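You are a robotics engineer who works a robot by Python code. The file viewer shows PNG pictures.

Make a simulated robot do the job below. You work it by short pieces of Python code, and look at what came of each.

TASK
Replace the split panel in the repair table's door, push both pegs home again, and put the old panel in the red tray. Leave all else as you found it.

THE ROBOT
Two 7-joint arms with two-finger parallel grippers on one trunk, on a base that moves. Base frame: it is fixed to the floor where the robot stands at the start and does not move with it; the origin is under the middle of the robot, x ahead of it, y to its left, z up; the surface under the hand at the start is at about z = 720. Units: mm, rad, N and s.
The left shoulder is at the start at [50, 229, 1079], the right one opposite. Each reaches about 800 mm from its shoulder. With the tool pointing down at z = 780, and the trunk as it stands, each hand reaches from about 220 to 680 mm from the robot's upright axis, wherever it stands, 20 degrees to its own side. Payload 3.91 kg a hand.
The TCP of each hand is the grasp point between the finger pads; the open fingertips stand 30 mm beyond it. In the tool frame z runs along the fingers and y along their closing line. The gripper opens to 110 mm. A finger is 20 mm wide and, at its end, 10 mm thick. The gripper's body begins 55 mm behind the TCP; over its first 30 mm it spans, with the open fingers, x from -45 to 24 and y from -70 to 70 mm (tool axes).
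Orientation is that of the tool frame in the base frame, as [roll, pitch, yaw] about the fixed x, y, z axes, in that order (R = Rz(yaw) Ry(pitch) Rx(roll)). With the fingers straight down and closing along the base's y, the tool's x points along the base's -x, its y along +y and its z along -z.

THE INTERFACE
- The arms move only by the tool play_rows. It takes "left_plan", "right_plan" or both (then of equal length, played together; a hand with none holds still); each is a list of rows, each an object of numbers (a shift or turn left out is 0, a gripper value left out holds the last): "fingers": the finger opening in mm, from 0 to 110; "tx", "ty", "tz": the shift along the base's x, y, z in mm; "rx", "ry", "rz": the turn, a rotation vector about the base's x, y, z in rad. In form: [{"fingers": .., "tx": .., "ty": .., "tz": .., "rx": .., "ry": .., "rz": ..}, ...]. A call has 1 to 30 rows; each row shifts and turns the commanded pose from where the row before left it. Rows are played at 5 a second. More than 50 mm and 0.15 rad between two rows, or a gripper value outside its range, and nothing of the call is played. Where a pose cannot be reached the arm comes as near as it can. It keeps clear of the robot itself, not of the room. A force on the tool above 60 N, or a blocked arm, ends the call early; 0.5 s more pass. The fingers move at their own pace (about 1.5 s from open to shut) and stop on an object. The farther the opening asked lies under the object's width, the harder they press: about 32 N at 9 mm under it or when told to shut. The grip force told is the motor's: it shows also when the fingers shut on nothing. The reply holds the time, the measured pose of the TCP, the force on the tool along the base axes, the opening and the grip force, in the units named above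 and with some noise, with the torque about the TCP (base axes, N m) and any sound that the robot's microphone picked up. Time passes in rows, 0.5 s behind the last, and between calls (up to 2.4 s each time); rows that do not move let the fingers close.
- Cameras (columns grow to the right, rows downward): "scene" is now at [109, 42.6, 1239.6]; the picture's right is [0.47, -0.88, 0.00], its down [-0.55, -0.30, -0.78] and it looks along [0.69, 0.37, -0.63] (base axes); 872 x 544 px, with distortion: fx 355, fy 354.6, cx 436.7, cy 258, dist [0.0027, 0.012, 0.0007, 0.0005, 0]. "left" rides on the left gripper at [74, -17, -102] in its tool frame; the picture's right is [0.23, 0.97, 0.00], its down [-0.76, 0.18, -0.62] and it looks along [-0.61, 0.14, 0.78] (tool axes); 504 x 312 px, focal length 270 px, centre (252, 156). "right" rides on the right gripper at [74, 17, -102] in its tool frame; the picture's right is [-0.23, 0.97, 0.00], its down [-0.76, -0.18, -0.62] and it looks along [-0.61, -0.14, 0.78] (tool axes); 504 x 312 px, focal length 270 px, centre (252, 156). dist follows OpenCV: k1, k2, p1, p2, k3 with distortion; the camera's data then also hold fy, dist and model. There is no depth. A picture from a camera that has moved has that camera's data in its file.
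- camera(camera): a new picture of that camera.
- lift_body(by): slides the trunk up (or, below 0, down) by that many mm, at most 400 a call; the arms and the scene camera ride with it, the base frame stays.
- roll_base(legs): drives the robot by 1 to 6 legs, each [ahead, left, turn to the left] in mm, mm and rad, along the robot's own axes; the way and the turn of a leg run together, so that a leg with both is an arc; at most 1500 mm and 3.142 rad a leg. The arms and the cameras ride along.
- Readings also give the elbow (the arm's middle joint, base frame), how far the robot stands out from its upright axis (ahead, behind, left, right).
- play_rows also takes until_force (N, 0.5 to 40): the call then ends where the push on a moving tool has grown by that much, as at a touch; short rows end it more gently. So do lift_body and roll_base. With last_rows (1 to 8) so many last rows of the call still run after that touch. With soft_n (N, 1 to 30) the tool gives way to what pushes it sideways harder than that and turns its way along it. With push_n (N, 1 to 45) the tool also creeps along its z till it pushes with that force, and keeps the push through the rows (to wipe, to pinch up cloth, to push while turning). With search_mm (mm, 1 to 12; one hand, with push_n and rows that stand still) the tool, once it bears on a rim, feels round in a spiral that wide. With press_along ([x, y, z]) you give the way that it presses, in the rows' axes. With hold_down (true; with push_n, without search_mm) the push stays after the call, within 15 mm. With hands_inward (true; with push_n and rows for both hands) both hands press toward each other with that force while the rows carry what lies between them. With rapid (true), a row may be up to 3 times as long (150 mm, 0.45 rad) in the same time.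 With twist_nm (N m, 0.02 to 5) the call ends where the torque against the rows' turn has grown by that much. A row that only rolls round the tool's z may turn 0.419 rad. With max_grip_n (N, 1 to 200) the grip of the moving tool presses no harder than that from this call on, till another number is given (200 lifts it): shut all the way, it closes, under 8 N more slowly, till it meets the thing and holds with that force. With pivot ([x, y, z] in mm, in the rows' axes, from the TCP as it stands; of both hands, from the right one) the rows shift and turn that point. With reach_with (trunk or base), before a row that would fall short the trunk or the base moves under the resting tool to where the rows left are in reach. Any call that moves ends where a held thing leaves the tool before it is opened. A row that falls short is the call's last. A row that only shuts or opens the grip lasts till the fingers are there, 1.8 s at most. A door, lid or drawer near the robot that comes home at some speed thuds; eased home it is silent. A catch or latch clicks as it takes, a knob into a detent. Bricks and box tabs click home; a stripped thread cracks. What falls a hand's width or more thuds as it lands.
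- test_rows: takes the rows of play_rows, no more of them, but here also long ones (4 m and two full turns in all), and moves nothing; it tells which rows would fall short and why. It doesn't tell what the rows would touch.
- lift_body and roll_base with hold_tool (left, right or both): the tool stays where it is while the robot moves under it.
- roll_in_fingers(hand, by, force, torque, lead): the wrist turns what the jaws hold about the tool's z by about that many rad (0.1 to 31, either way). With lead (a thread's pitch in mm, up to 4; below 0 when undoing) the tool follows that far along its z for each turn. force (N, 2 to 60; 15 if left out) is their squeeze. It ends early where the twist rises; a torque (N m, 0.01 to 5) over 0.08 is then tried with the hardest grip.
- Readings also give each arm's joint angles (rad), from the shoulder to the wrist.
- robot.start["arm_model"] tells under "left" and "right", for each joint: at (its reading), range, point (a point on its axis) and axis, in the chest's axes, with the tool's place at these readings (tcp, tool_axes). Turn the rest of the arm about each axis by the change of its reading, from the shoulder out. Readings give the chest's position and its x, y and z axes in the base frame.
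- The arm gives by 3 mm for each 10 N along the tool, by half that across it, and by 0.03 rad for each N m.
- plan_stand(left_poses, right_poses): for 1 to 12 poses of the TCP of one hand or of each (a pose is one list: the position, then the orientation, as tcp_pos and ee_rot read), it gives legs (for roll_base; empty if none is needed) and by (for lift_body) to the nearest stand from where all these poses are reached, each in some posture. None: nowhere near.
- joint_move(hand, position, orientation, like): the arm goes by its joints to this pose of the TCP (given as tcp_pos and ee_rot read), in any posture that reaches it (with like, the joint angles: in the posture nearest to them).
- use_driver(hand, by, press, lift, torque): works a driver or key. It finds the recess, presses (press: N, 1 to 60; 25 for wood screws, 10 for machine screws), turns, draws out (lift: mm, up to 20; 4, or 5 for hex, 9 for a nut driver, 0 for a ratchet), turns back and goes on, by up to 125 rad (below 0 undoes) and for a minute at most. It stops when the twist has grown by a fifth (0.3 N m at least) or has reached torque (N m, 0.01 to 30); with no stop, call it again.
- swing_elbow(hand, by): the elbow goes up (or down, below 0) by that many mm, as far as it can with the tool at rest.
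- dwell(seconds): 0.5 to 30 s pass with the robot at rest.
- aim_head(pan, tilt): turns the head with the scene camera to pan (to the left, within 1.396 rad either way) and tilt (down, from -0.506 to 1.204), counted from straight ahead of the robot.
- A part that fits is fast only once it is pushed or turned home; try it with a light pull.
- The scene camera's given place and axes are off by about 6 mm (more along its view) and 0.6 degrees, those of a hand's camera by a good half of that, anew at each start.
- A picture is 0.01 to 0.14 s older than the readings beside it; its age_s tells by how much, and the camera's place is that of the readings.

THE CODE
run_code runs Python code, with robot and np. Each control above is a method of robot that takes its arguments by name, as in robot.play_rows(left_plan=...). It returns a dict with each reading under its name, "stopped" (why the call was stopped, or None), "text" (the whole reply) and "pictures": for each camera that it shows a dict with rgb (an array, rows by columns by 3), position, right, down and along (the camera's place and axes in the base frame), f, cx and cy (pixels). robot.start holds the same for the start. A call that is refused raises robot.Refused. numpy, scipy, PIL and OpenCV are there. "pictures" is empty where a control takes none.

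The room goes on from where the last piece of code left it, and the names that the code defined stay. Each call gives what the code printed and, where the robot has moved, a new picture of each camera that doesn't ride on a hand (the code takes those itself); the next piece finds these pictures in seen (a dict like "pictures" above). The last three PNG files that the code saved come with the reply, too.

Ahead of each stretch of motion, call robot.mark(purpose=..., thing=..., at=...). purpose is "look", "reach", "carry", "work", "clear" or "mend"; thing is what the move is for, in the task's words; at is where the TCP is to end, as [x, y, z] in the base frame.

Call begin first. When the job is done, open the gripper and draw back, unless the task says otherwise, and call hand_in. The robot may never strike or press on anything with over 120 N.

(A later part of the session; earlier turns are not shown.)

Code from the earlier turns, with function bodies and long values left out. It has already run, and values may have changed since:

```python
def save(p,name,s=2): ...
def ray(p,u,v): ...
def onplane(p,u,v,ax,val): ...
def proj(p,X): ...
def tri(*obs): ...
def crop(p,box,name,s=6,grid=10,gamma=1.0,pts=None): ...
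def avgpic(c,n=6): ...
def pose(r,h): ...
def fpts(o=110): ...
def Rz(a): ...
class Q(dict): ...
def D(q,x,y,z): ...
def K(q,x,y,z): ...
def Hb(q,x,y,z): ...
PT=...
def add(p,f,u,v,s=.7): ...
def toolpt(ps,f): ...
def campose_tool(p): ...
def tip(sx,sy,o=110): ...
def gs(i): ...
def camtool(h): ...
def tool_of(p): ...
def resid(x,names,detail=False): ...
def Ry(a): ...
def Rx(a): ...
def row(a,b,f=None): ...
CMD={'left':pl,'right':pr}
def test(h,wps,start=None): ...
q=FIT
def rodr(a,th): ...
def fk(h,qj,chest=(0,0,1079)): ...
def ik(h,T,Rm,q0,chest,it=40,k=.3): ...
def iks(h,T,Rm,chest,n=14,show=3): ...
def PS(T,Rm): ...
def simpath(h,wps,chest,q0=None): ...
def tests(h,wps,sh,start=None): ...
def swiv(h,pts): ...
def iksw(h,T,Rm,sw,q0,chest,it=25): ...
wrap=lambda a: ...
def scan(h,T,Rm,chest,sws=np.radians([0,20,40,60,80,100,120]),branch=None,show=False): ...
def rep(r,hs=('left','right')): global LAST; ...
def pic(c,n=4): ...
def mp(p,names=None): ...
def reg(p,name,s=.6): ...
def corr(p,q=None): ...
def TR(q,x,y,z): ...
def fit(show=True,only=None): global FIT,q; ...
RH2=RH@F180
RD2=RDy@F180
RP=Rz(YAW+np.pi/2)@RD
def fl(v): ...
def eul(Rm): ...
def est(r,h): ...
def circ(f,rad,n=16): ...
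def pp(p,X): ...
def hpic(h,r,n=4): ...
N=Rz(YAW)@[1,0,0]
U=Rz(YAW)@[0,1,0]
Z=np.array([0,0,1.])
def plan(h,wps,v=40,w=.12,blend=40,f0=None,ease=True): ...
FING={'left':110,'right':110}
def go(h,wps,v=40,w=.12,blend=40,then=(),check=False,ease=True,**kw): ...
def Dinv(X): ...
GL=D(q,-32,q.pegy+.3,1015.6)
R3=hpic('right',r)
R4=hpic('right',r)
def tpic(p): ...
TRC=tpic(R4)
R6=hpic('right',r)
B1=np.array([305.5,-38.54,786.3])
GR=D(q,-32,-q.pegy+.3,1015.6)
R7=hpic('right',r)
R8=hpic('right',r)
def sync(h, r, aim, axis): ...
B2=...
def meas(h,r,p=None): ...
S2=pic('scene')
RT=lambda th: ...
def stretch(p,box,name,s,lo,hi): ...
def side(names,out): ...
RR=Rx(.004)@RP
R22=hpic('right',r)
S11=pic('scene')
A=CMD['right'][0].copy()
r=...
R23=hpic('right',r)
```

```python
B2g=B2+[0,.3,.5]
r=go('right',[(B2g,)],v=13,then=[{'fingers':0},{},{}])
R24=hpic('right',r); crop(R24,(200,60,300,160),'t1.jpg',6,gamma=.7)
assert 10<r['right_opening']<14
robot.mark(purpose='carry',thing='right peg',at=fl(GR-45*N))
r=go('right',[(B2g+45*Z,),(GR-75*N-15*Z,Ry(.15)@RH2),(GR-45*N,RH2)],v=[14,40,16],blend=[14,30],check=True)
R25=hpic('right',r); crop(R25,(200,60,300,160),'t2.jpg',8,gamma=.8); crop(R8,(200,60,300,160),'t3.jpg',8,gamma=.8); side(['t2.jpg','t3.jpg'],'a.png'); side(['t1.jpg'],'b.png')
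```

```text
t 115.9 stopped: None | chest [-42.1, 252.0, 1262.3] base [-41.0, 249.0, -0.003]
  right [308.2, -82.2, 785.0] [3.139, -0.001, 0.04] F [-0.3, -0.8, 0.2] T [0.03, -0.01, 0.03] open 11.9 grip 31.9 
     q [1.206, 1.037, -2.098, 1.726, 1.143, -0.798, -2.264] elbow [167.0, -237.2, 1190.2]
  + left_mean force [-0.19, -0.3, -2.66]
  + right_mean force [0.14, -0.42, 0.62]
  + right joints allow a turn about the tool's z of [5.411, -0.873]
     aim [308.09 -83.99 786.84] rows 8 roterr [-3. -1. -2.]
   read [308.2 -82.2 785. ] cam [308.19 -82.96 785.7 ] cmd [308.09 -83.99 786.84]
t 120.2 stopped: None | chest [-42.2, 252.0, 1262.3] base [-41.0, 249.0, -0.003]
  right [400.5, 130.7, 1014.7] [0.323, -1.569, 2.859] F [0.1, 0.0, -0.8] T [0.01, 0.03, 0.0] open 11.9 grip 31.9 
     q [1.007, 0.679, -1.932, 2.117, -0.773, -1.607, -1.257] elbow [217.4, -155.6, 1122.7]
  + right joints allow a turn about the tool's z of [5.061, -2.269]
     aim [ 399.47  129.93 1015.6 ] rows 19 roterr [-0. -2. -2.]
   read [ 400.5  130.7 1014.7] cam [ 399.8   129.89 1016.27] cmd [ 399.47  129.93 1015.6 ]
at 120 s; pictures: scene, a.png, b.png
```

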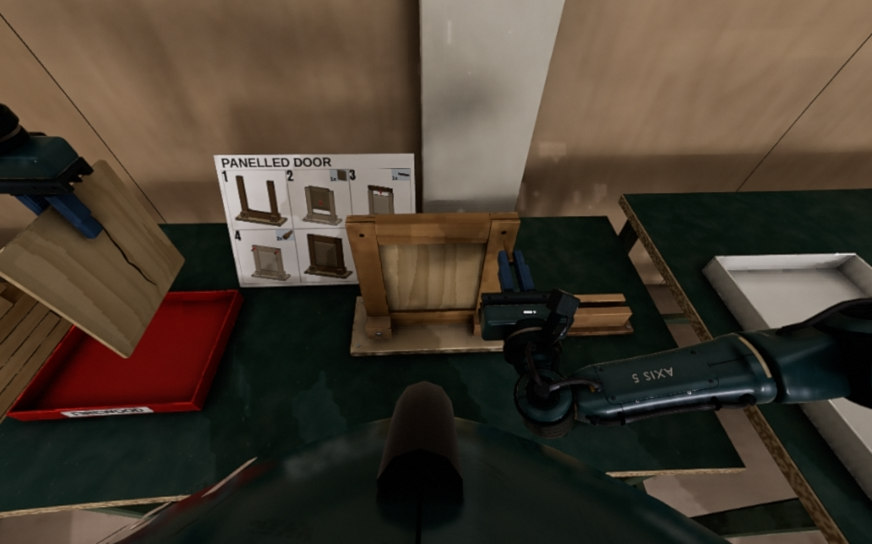

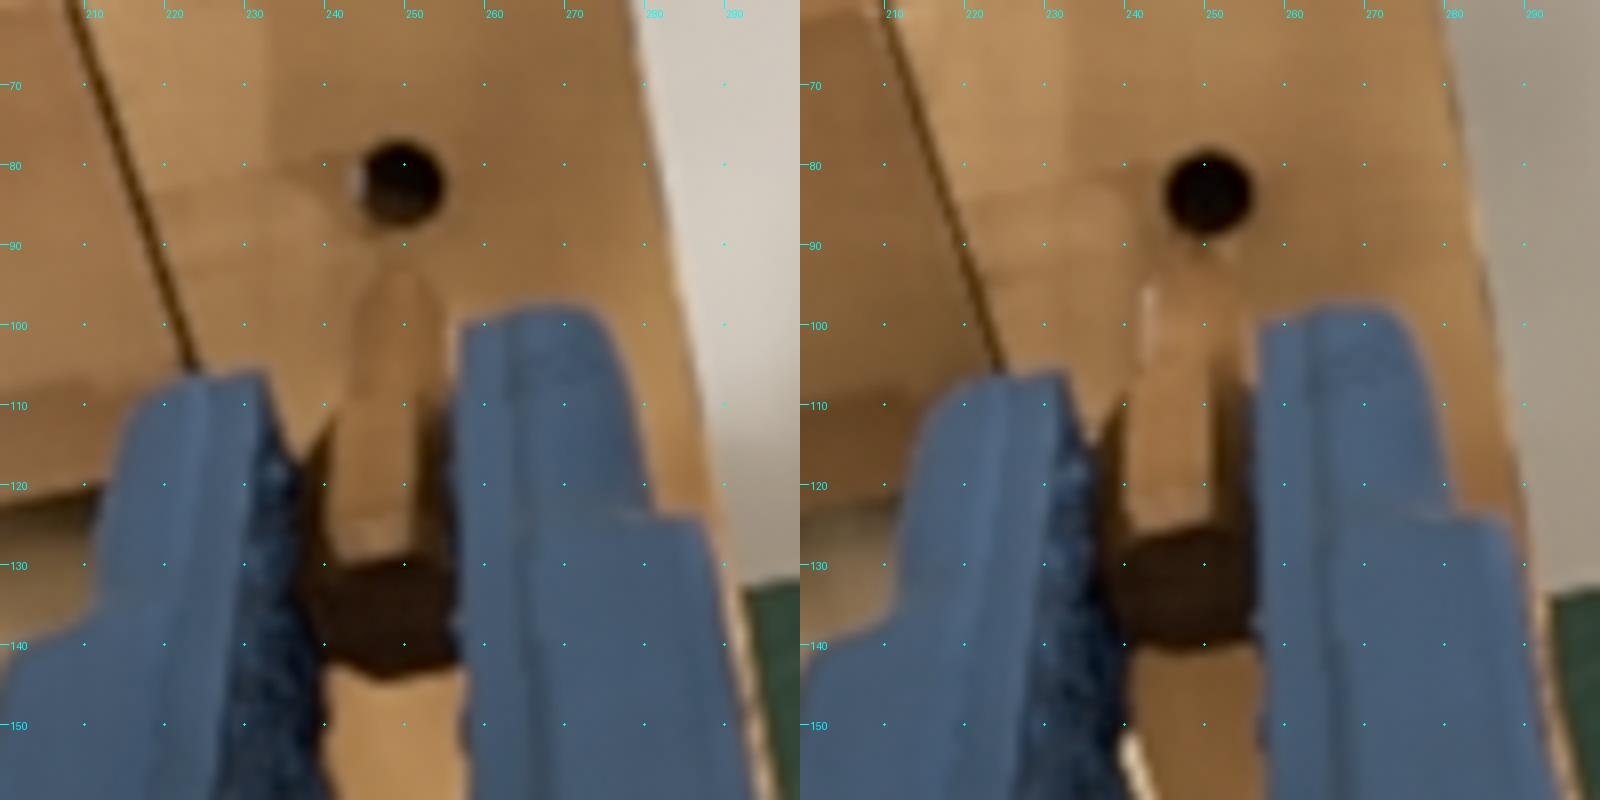

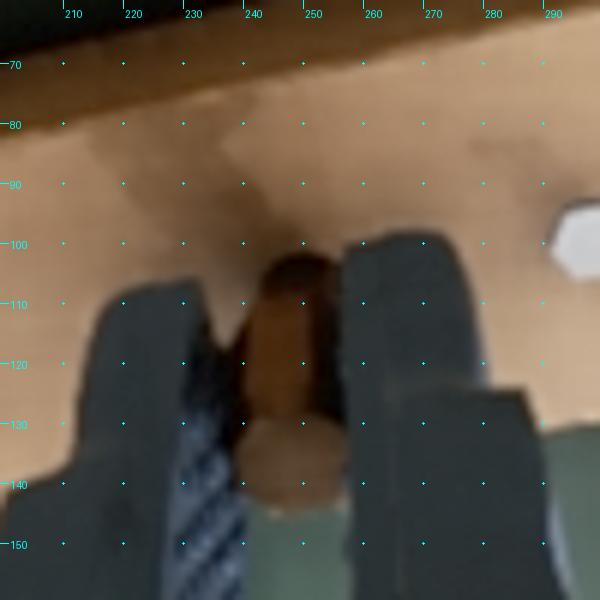

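```python
A=GR+1.7*Z
robot.mark(purpose='work',thing='right peg',at=fl(A))
r=go('right',[(A-41*N,),(A+7*N,)],v=4,blend=1,until_force=22,ease=False)
if r['stopped']: sync('right',r,A,N)
print(r['text'][-300:])
R26=hpic('right',r); print(Dinv(R26['tcp']),Dinv(R7['tcp']))
crop(R26,(190,50,300,160),'t2.jpg',7,gamma=.8); crop(R7,(190,50,300,160),'t3.jpg',7,gamma=.8); side(['t2.jpg','t3.jpg'],'a.png')
```

```text
t 123.3 stopped: None | chest [-42.0, 251.2, 1263.0] base [-41.1, 249.0, -0.003]
  right [445.5, 134.5, 1017.4] [-3.099, -1.57, -0.004] F [-6.8, -2.5, -0.5] T [-0.04, -0.02, -0.04] open 11.9 grip 31.6 
     q [1.065, 0.653, -1.888, 1.997, -0.689, -1.496, -1.218] elbow [229.5, -152.0, 1133.5]
  + right joints allow a turn about the tool's z of [5.236, -2.269]
     aim [ 451.43  132.12 1017.3 ] rows 14 roterr [ 0.  1. -4.]
 z of: [5.236, -2.269]
trunk travel left (down, up): [-482.0, 21.0]
robot x, y, heading: [-41.1, 249.0, -0.003]
stands out: [518.0, 295.0, 574.0, 468.0]
chest position: [-42.0, 251.2, 1263.0]
chest axes: [[1.0, -0.0017, 0.0006], [0.0017, 1.0, 0.0], [-0.0006, 0.0, 1.0]]
head pan, tilt: [0.002, 0.852]
   read [ 445.5  134.5 1017.4] cam [ 445.91  132.29 1015.81] cmd [ 451.43  132.12 1017.3 ]
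[ -30.67 -110.67 1016.6 ] [ -31.7  -112.14 1015.69]
at 123 s; pictures: scene, a.png
```

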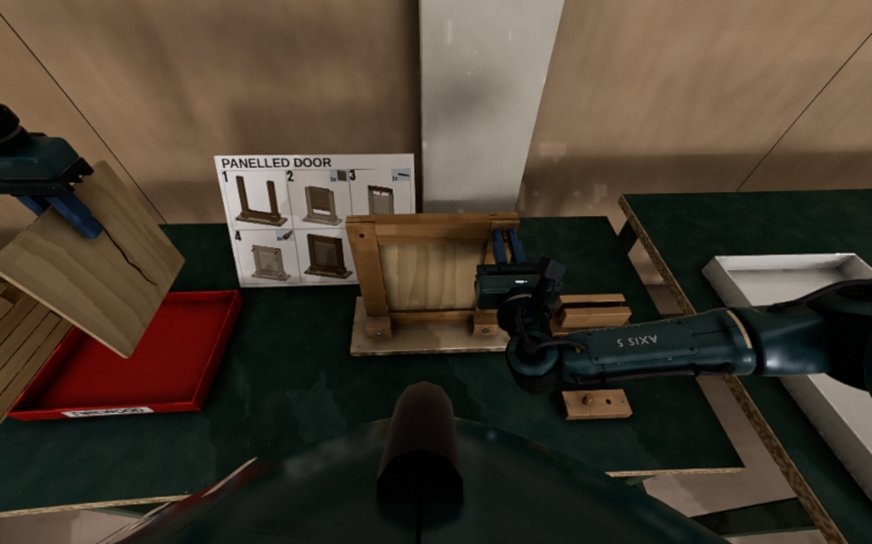

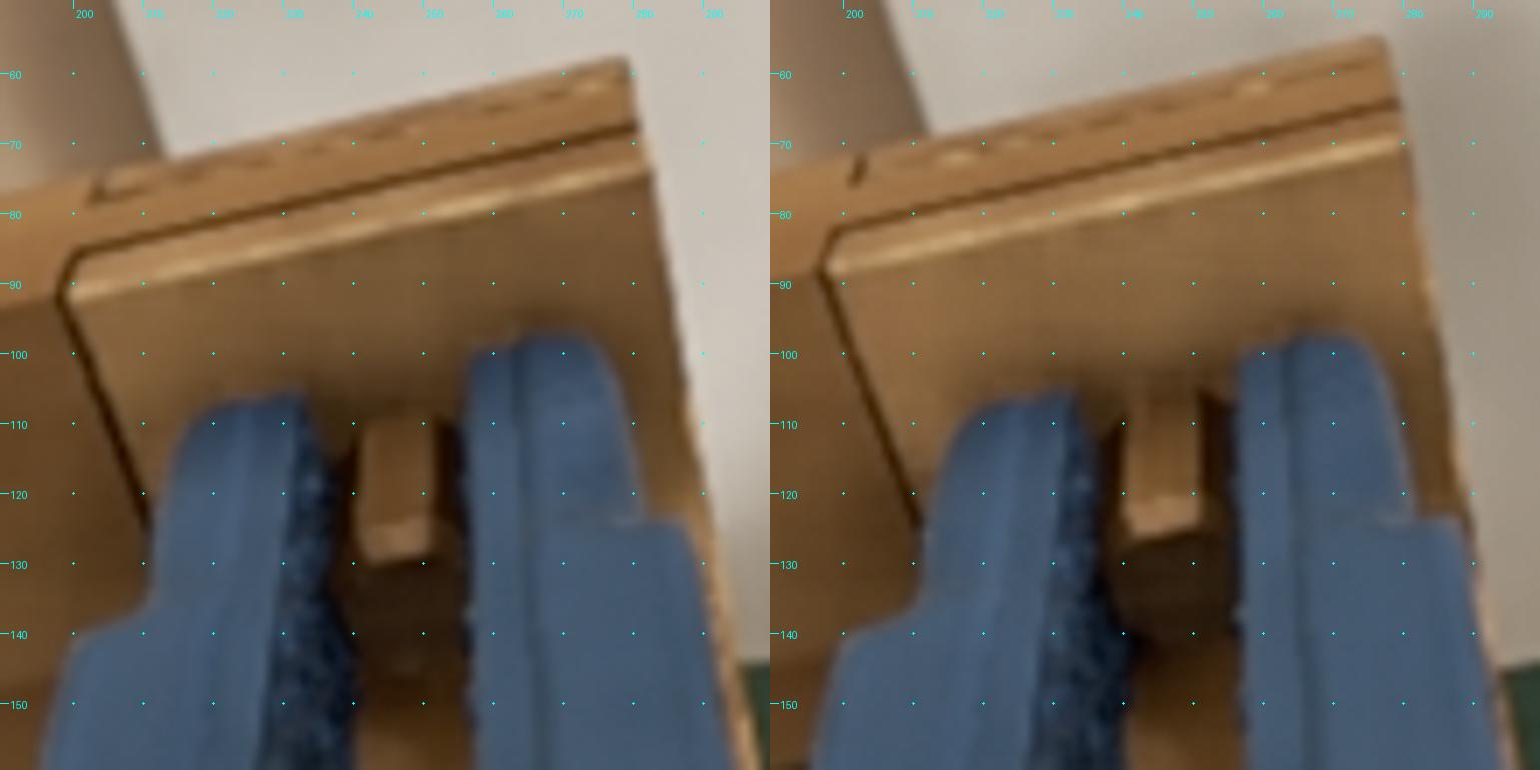

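```python
A=CMD['right'][0]+4.5*N-.4*U
r=go('right',[(A,)],v=2.5,ease=False,then=[{},{}])
R26=hpic('right',r); print(Dinv(R26['tcp']),Dinv(R7['tcp']))
crop(R26,(190,50,300,160),'t2.jpg',7,gamma=.8); side(['t2.jpg','t3.jpg'],'a.png')
```

```text
t 124.2 stopped: None | chest [-43.7, 250.8, 1262.1] base [-41.0, 249.0, -0.003]
  right [445.5, 134.4, 1017.3] [-2.144, -1.569, -0.957] F [-17.1, -3.8, 0.9] T [-0.01, -0.11, -0.07] open 11.9 grip 31.7 
     q [1.063, 0.651, -1.887, 1.991, -0.691, -1.492, -1.216] elbow [229.5, -152.0, 1133.5]
  + left_mean force [0.04, 0.33, -2.67]
  + right_mean force [-17.23, -3.69, 1.11]
  + right joints allow a turn about the tool's z of [5.236, -2.269]
     aim [ 455.94  131.91 1017.3 ] rows 4 roterr [ 1.  1. -2.]
   read [ 445.5  134.4 1017.3] cam [ 445.93  132.25 1015.82] cmd [ 455.94  131.91 1017.3 ]
[ -30.66 -110.74 1016.56] [ -31.7  -112.14 1015.69]
at 124 s; pictures: scene, a.png
```

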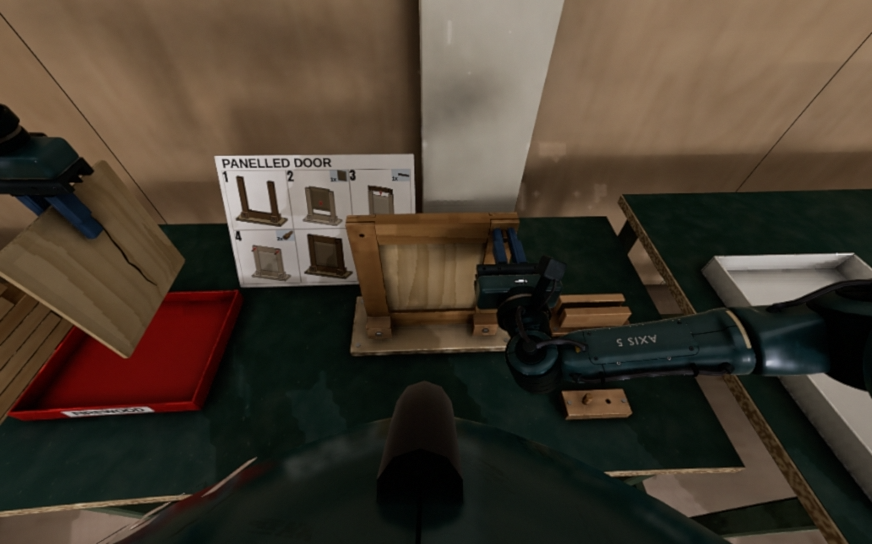

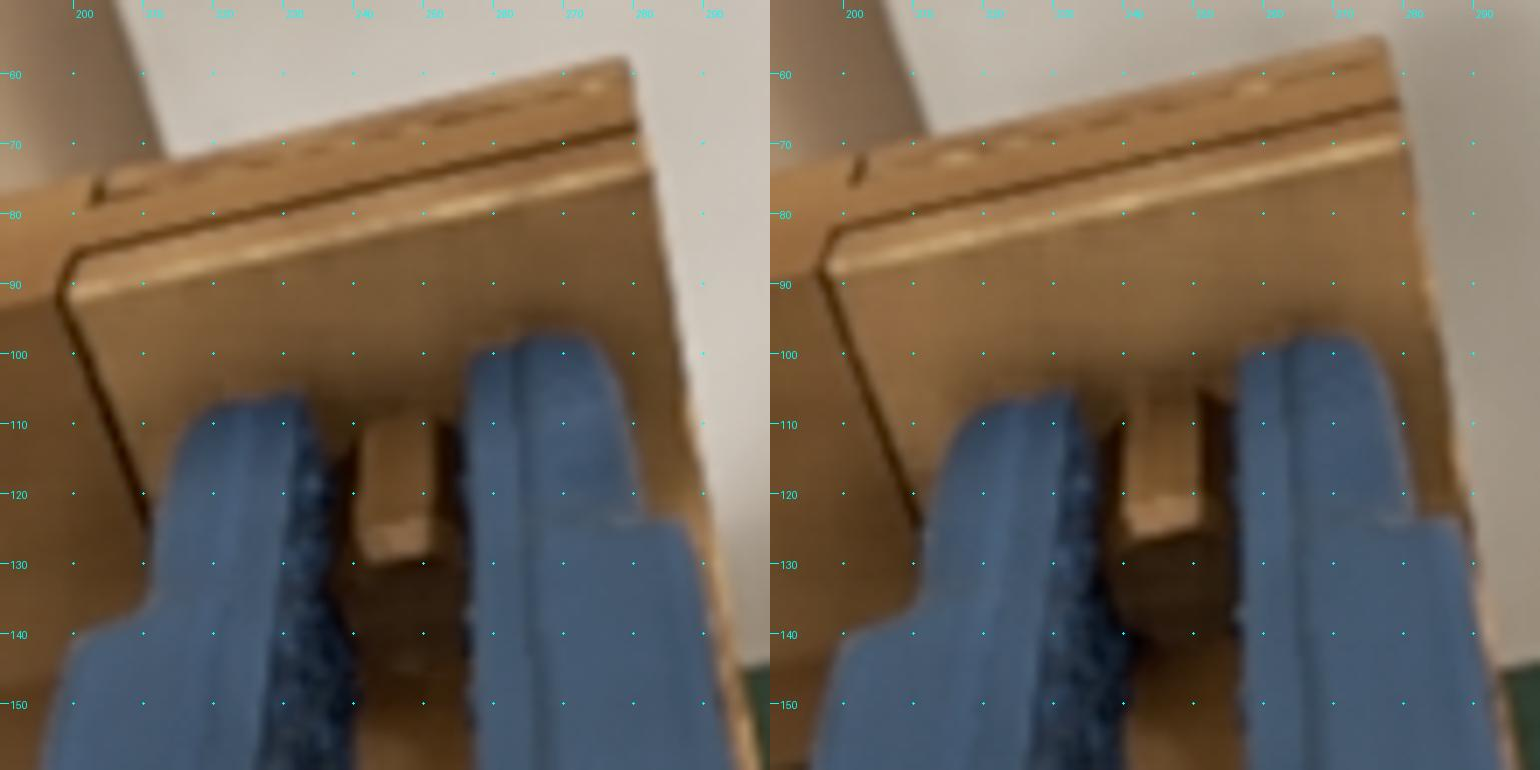

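```python
A=CMD['right'][0]-8*N
robot.mark(purpose='clear',thing='right peg',at=fl(A-45*N))
r=go('right',[(A,)],v=4,ease=False,then=[{'fingers':17},{'fingers':28}])
R27=hpic('right',r); crop(R27,(190,50,300,160),'b.png',7,gamma=.8)
robot.mark(purpose='reach',thing='left peg',at=fl(B1))
r=go('right',[(A-50*N,),(B1+[6,12,85],RD2),(B1+33*Z,)],v=[16,40,18],blend=[15,25],check=True)
R28=hpic('right',r); crop(R28,(200,50,340,160),'a.png',7,gamma=.7,pts=list(mp(R28))+list(pp(R28,[PT[k](q)+28.5*Z for k in('hole1',)])))
```

```text
t 125.9 stopped: None | chest [-40.4, 251.4, 1263.6] base [-40.9, 249.0, -0.003]
  right [445.5, 134.2, 1017.3] [-2.194, -1.569, -0.906] F [-1.1, -0.5, -0.3] T [0.01, -0.05, -0.01] open 27.9 grip 0.0 
     q [1.061, 0.656, -1.885, 1.998, -0.695, -1.496, -1.218] elbow [231.2, -152.0, 1132.1]
  + left_mean force [0.04, -0.12, -2.65]
  + right_mean force [-0.24, -0.42, -0.14]
  + right joints allow a turn about the tool's z of [5.236, -2.269]
     aim [ 447.95  131.57 1017.3 ] rows 5 roterr [ 1.  1. -1.]
   read [ 445.5  134.2 1017.3] cam [ 445.93  132.01 1015.81] cmd [ 447.95  131.57 1017.3 ]
t 130.7 stopped: None | chest [-40.4, 251.4, 1263.7] base [-41.0, 249.0, -0.003]
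  right [302.5, -37.3, 817.7] [-3.136, -0.002, 0.042] F [-0.8, 0.8, -0.1] T [0.0, 0.02, 0.02] open 28.0 grip 0.1 
     q [1.215, 1.028, -2.023, 1.874, 1.086, -0.932, -2.135] elbow [168.6, -234.3, 1192.9]
  + right joints allow a turn about the tool's z of [5.411, -1.047]
     aim [305.5  -38.54 819.3 ] rows 21 roterr [ 6. -2. -0.]
   read [302.5 -37.3 817.7] cam [302.9  -37.55 817.12] cmd [305.5  -38.54 819.3 ]
at 131 s; pictures: scene, b.png, a.png
```

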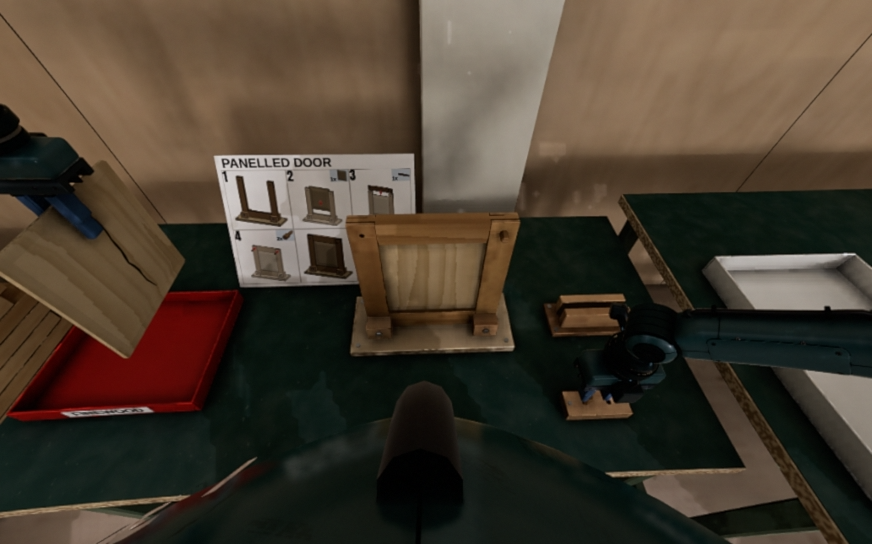

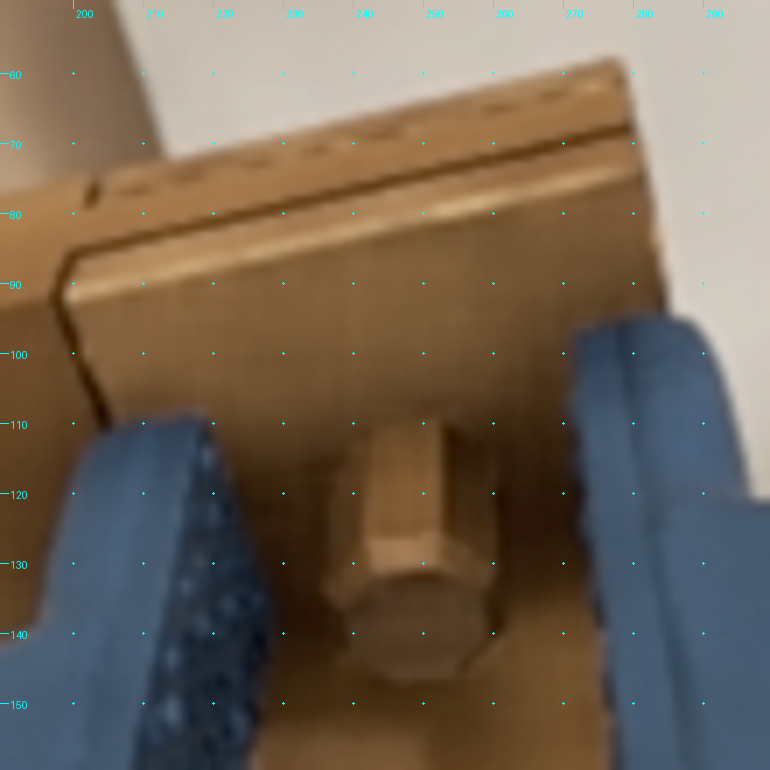

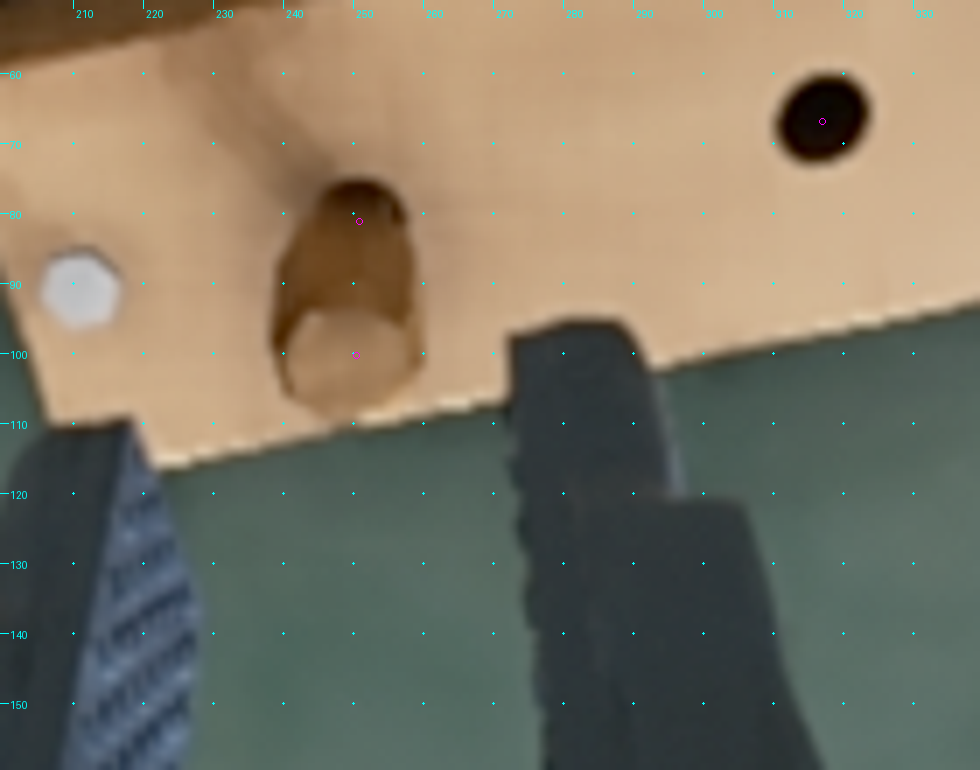

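```python
B1g=B1+[.8,-.8,2.3]
r=go('right',[(B1g,)],v=13,then=[{'fingers':0},{},{}])
R29=hpic('right',r); crop(R29,(200,60,300,160),'t1.jpg',6,gamma=.7); crop(R6,(200,60,300,160),'t2.jpg',6,gamma=.7); side(['t1.jpg','t2.jpg'],'b.png')
wp=[(B1g+45*Z,),(GL-70*N-15*Z-25*U,Ry(.15)@RH2),(GL-45*N,RH2)]
print(robot.test_rows(right_plan=plan('right',wp,v=[14,40,16],blend=[14,30])[0])['text'])
```

```text
t 133.0 stopped: None | chest [-40.3, 251.4, 1263.7] base [-41.0, 249.0, -0.003]
  right [304.8, -38.9, 787.7] [-3.136, -0.002, 0.042] F [0.8, -0.1, 0.3] T [0.01, -0.01, -0.05] open 11.9 grip 31.8 
     q [1.154, 0.972, -2.026, 1.777, 1.072, -0.871, -2.142] elbow [175.4, -225.4, 1177.7]
  + left_mean force [0.03, 0.09, -3.06]
  + right_mean force [-0.19, 0.46, 0.0]
  + right joints allow a turn about the tool's z of [5.411, -1.047]
     aim [306.3  -39.34 788.6 ] rows 7 roterr [ 6. -2. -0.]
   read [304.8 -38.9 787.7] cam [306.83 -39.35 789.09] cmd [306.3  -39.34 788.6 ]
every row is in reach
at 133 s; pictures: scene, b.png
```

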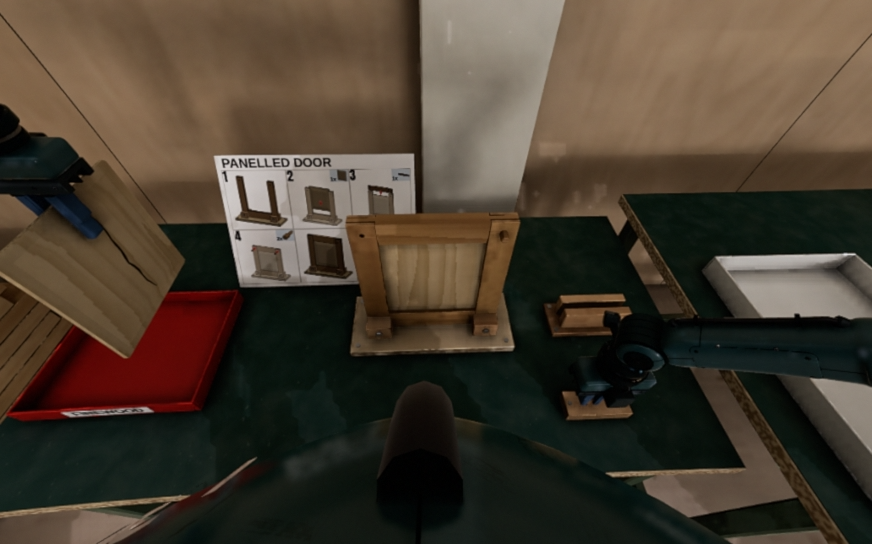

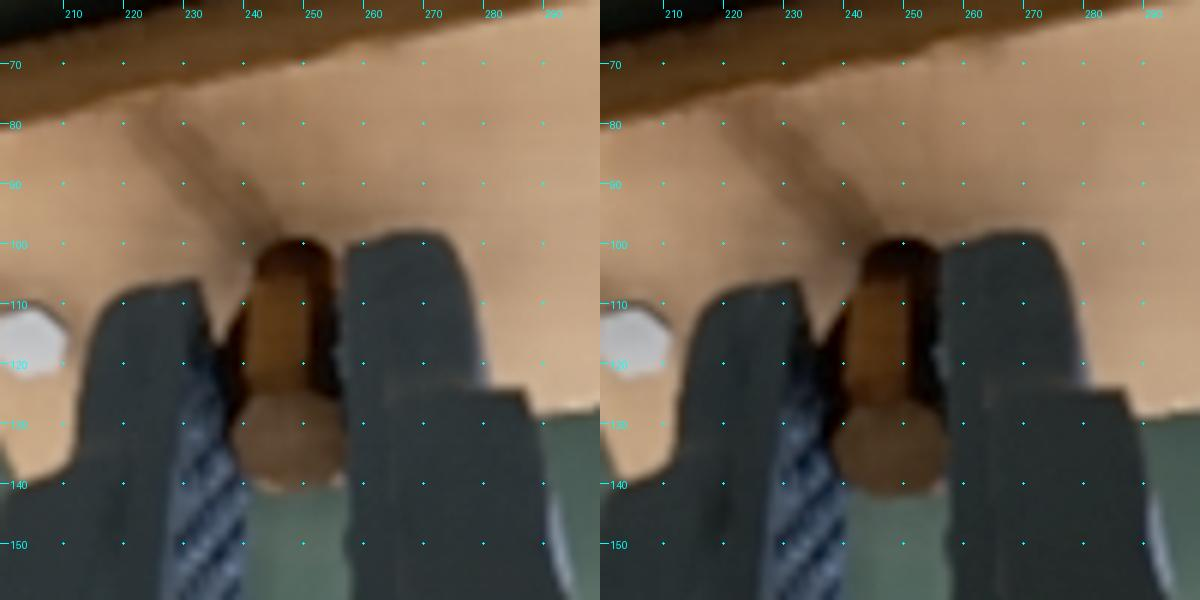

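```python
robot.mark(purpose='carry',thing='left peg',at=fl(GL-45*N))
r=go('right',wp,v=[14,40,16],blend=[14,30])
R30=hpic('right',r); print(Dinv(R30['tcp']),Dinv(R4['tcp'])); crop(R30,(200,60,300,160),'t2.jpg',8,gamma=.8); crop(R4,(200,60,300,160),'t3.jpg',8,gamma=.8); side(['t2.jpg','t3.jpg'],'a.png')
stretch(R30,(230,70,270,115),'t2.jpg',16,70,140); stretch(R4,(230,70,270,115),'t3.jpg',16,70,140); side(['t2.jpg','t3.jpg'],'b.png')
```

```text
t 137.2 stopped: None | chest [-40.6, 251.5, 1260.8] base [-41.0, 249.0, -0.003]
  right [387.4, 357.5, 1016.6] [-0.755, -1.57, -2.34] F [-0.2, 0.0, 0.4] T [-0.03, 0.01, 0.04] open 11.9 grip 31.8 
     q [1.103, -0.117, -2.0, 1.621, -0.415, -1.859, -1.251] elbow [281.0, 77.5, 1117.6]
  + right joints allow a turn about the tool's z of [4.712, -2.269]
     aim [ 389.92  354.37 1015.6 ] rows 19 roterr [ 1. -1.  4.]
   read [ 387.4  357.5 1016.6] cam [ 388.55  355.95 1016.67] cmd [ 389.92  354.37 1015.6 ]
[ -78.94  114.89 1016.63] [ -76.12  112.06 1014.38]
at 137 s; pictures: scene, a.png, b.png
```

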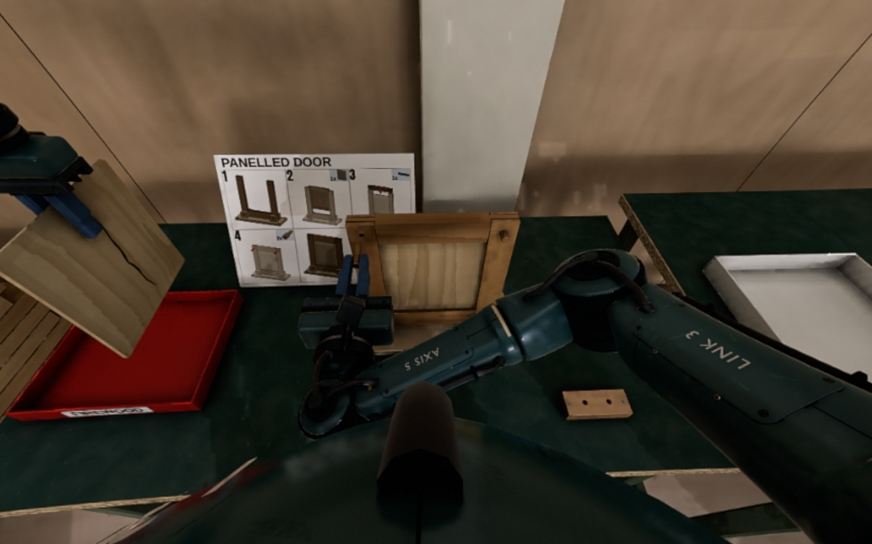

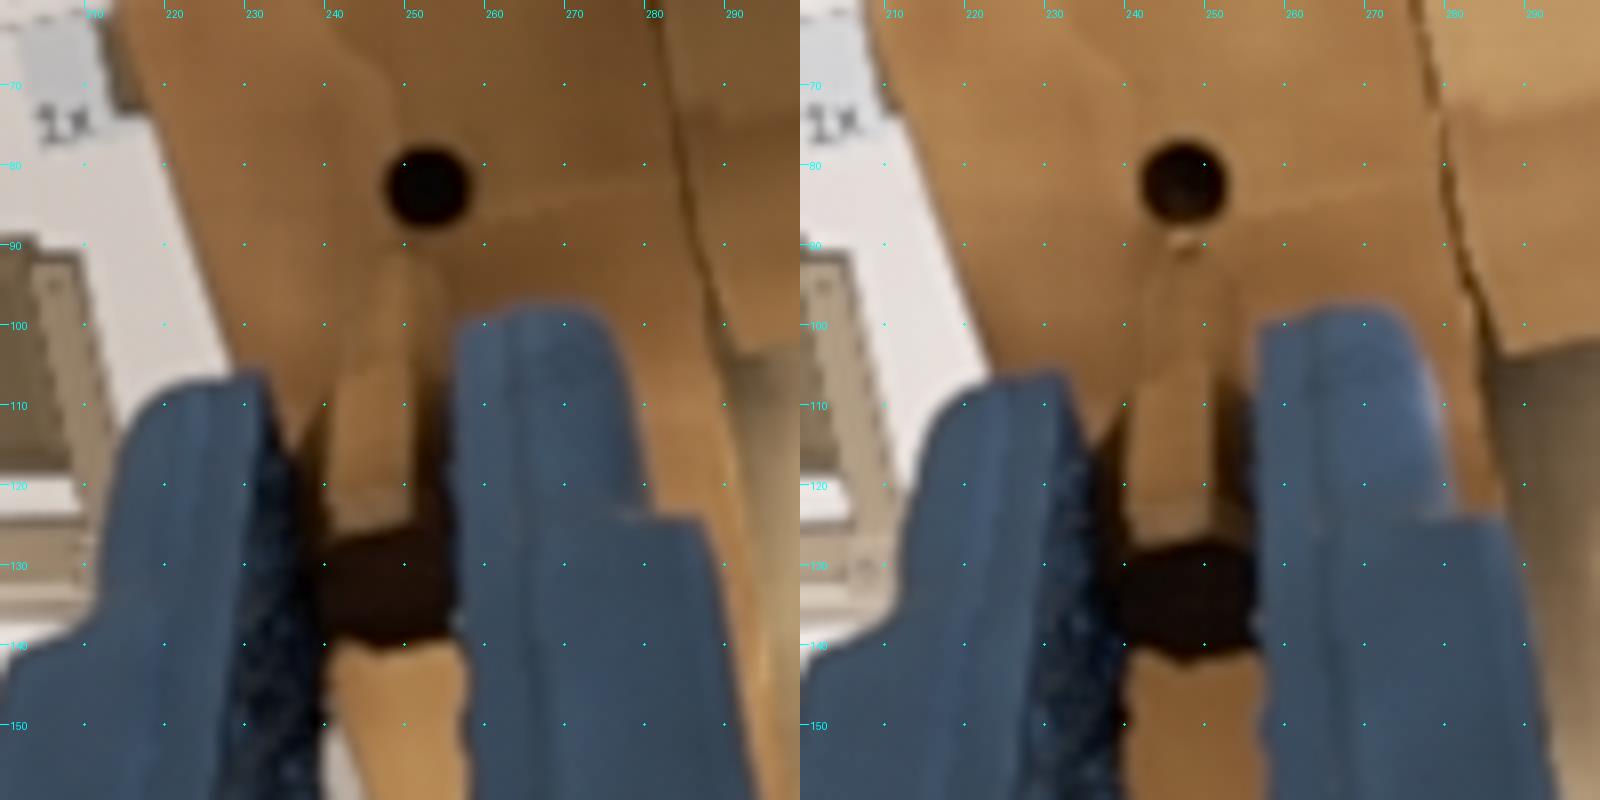

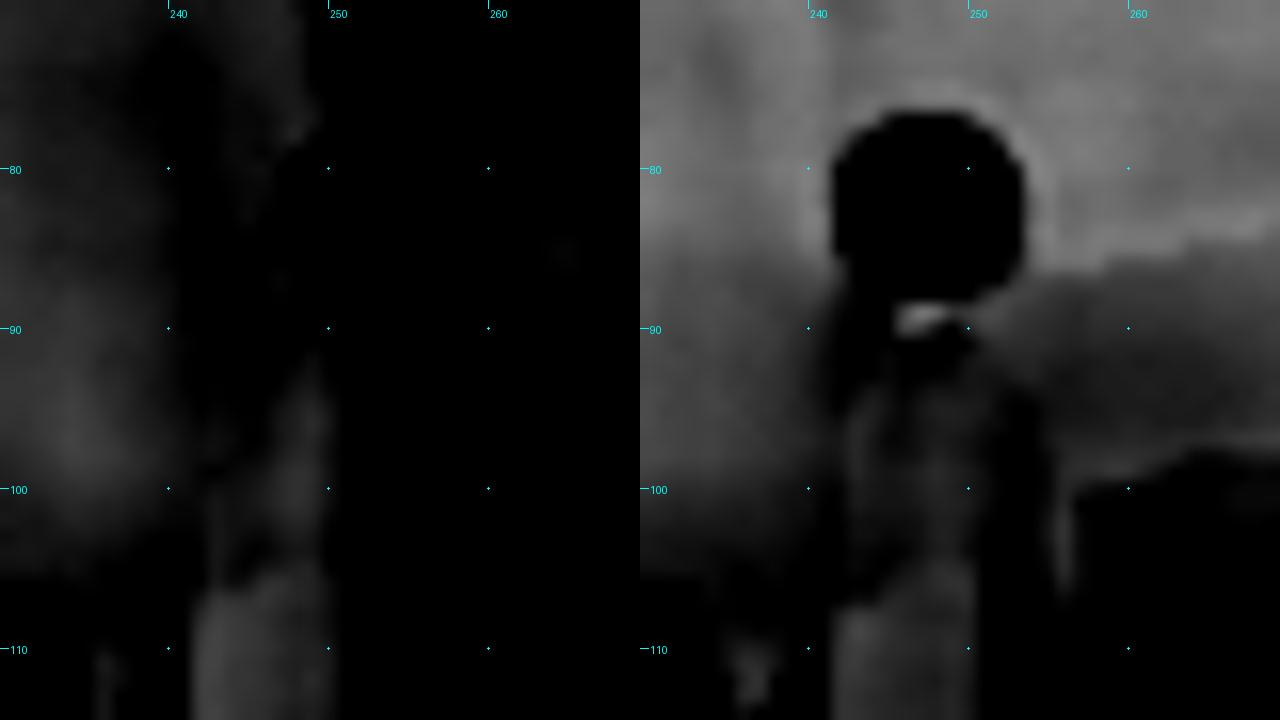

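```python
e=onplane(TRC,253.5,83.3,2,78.7); print(e)
A=GL+(e[0]-.1)*Z-e[1]*U
robot.mark(purpose='work',thing='left peg',at=fl(A))
r=go('right',[(A-42*N,),(A+8*N,)],v=4,blend=1,until_force=24,ease=False,then=[{},{}])
if r['stopped']: sync('right',r,A,N)
R31=hpic('right',r); print(Dinv(R31['tcp']),Dinv(R3['tcp']))
crop(R31,(190,50,300,160),'t2.jpg',7,gamma=.8); crop(R3,(190,50,300,160),'t3.jpg',7,gamma=.8); side(['t2.jpg','t3.jpg'],'a.png')
```

```text
[-1.2   2.41 78.7 ]
t 140.6 stopped: None | chest [-43.2, 250.4, 1261.7] base [-41.1, 249.0, -0.003]
  right [433.7, 356.3, 1015.4] [0.781, -1.57, 2.404] F [-14.1, -3.6, 0.8] T [-0.02, 0.0, -0.1] open 11.9 grip 31.5 
     q [1.136, -0.103, -1.976, 1.501, -0.379, -1.714, -1.213] elbow [282.3, 70.3, 1126.7]
  + left_mean force [0.14, 0.12, -3.12]
  + right_mean force [-13.88, -3.32, 0.93]
  + right joints allow a turn about the tool's z of [4.712, -2.269]
     aim [ 442.97  354.19 1014.3 ] rows 16 roterr [-1. -1.  1.]
   read [ 433.7  356.3 1015.4] cam [ 434.49  356.08 1015.61] cmd [ 442.97  354.19 1014.3 ]
[ -32.88  112.42 1015.51] [ -31.68  112.74 1015.13]
at 141 s; pictures: scene, a.png
```

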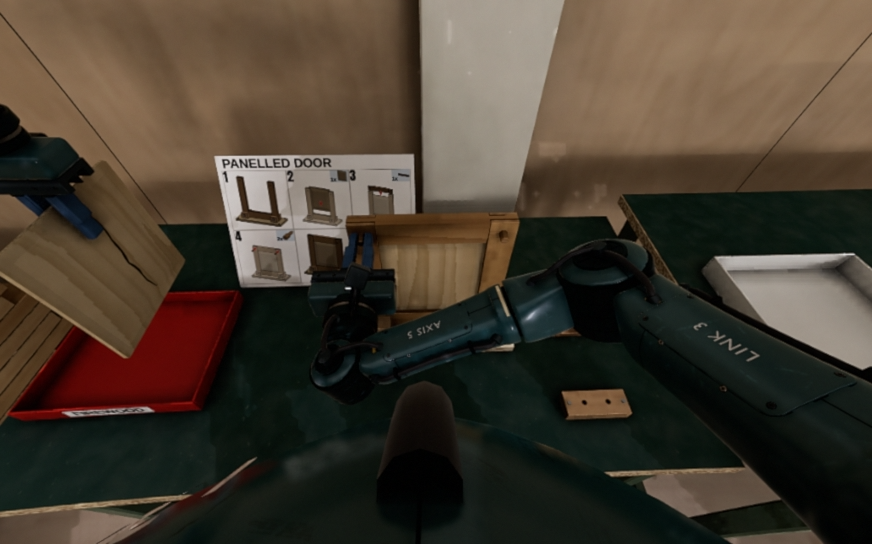

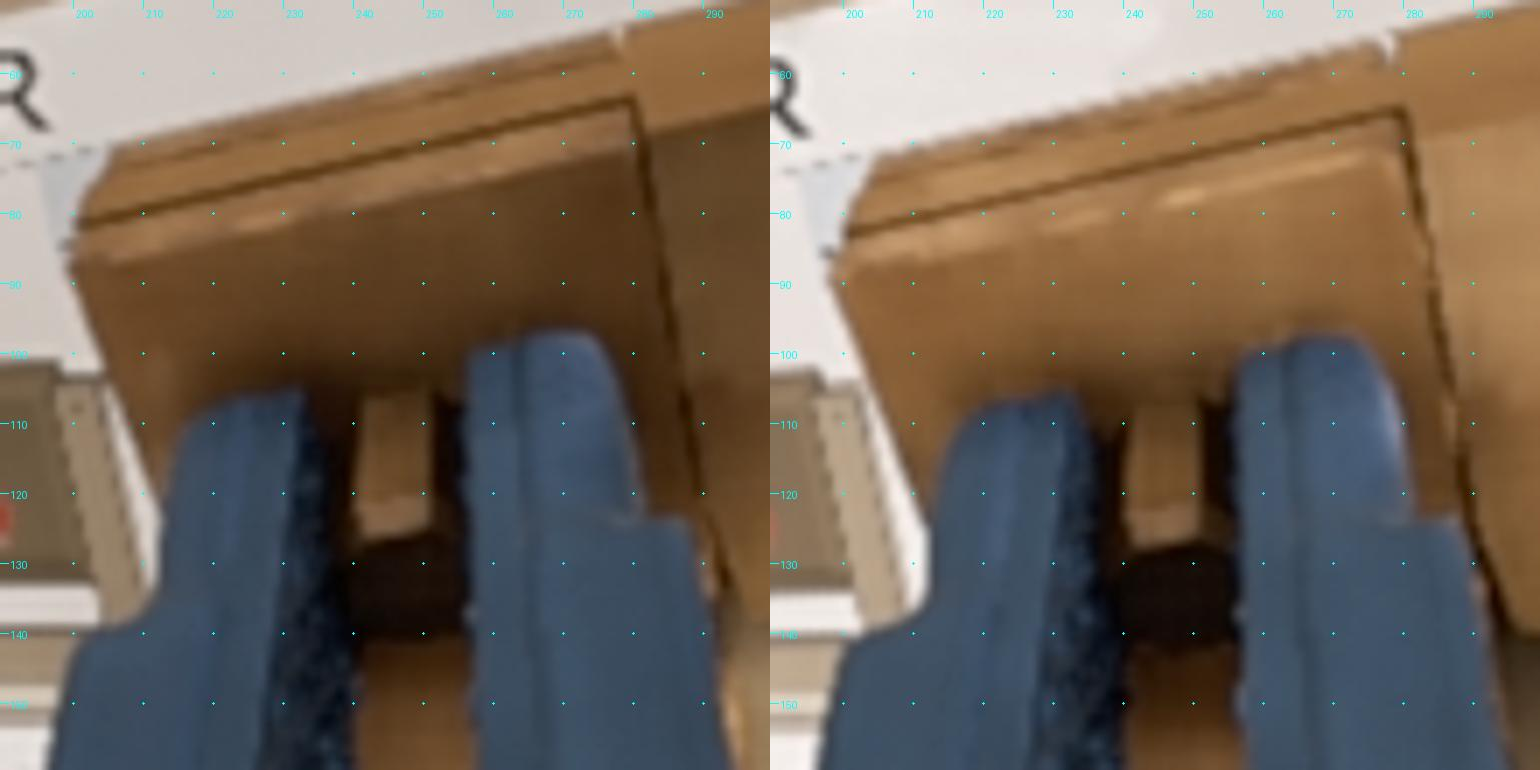

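```python
A=CMD['right'][0]-6*N
END=np.array([335,290,1020.])
robot.mark(purpose='clear',thing='left peg',at=fl(END))
r=go('right',[(A,)],v=4,ease=False,then=[{'fingers':17},{'fingers':28}])
R32=hpic('right',r); crop(R32,(190,50,300,160),'b.png',7,gamma=.8)
r=go('right',[(A-45*N,),(END,Ry(.35)@RH2,60)],v=[16,28],blend=15,check=True)
TU=Rz(q.tyaw)@[0,1,0]; ZF=723.5
def TP(s,h,x=0): return TR(q,x,s,ZF+h)
th0=.42; HOV=TP(133-197*np.cos(th0),2+197*np.sin(th0)+22)
robot.mark(purpose='carry',thing='old panel',at=fl(HOV-22*Z))
r=go('left',[(HOV,RT(th0))],v=30,w=.09,check=True)
L6=hpic('left',r); t,Rm=meas('left',r,L6)
PC=[t+Rm@[x,0,z] for x in(-100,100) for z in (-22.5,197)]
crop(L6,(0,0,504,220),'a.png',3,gamma=.8,grid=20,pts=list(mp(L6,['trFL','trBL','trBR','trFR']))+list(pp(L6,PC)))
S12=pic('scene'); crop(S12,(0,240,280,440),'c.png',5,gamma=.6,pts=list(mp(S12))+list(pp(S12,PC)))
print([Rz(-q.tyaw)@(p-[q.tx,q.ty,ZF]) for p in PC])
```

```text
t 141.9 stopped: None | chest [-42.5, 251.2, 1262.7] base [-40.9, 249.0, -0.003]
  right [435.4, 356.0, 1014.5] [-0.446, -1.569, -2.652] F [-0.3, 0.7, 0.4] T [0.0, 0.0, 0.01] open 27.8 grip 0.1 
     q [1.133, -0.103, -1.976, 1.496, -0.386, -1.714, -1.211] elbow [282.9, 72.3, 1124.4]
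  + left_mean force [-0.08, 0.1, -2.73]
  + right_mean force [0.06, 0.0, 0.02]
  + right joints allow a turn about the tool's z of [4.712, -2.269]
     aim [ 436.98  353.94 1014.3 ] rows 4 roterr [ 1. -2.  1.]
   read [ 435.4  356.  1014.5] cam [ 435.73  357.34 1014.75] cmd [ 436.98  353.94 1014.3 ]
t 144.0 stopped: None | chest [-41.2, 250.5, 1261.3] base [-41.0, 249.0, -0.003]
  right [333.4, 292.6, 1019.1] [-3.098, -1.225, 0.001] F [-0.4, -0.5, -0.4] T [0.0, -0.02, 0.02] open 59.6 grip 0.0 
     q [1.094, 0.089, -1.887, 2.056, -0.178, -1.965, -1.328] elbow [285.4, 13.9, 1113.7]
  + right joints allow a turn about the tool's z of [3.316, -2.618]
     aim [ 335.  290. 1020.] rows 8 roterr [ 0. -4.  2.]
t 147.5 stopped: None | chest [-41.3, 250.5, 1261.5] base [-41.0, 249.0, -0.003]
  left [422.6, 780.1, 826.8] [2.0, -0.001, -3.106] F [-1.3, -0.9, -2.5] T [-0.22, -0.03, 0.01] open 13.5 grip 31.9 
     q [1.119, 0.611, -2.169, 0.908, 0.775, -1.429, 0.934] elbow [244.5, 644.6, 1137.0]
  + left joints allow a turn about the tool's z of [4.014, -2.269]
     aim [421.71 781.28 827.83] rows 15 roterr [-9.  1. -7.]
   read [422.6 780.1 826.8] cam [423.81 780.39 825.01] cmd [421.71 781.28 827.83]
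[array([101.32, -69.1 , 111.69]), array([102.57, 130.47,  20.31]), array([-98.68, -67.77, 111.85]), array([-97.43, 131.8 ,  20.46])]
at 147 s; pictures: scene, b.png, a.png, c.png
```

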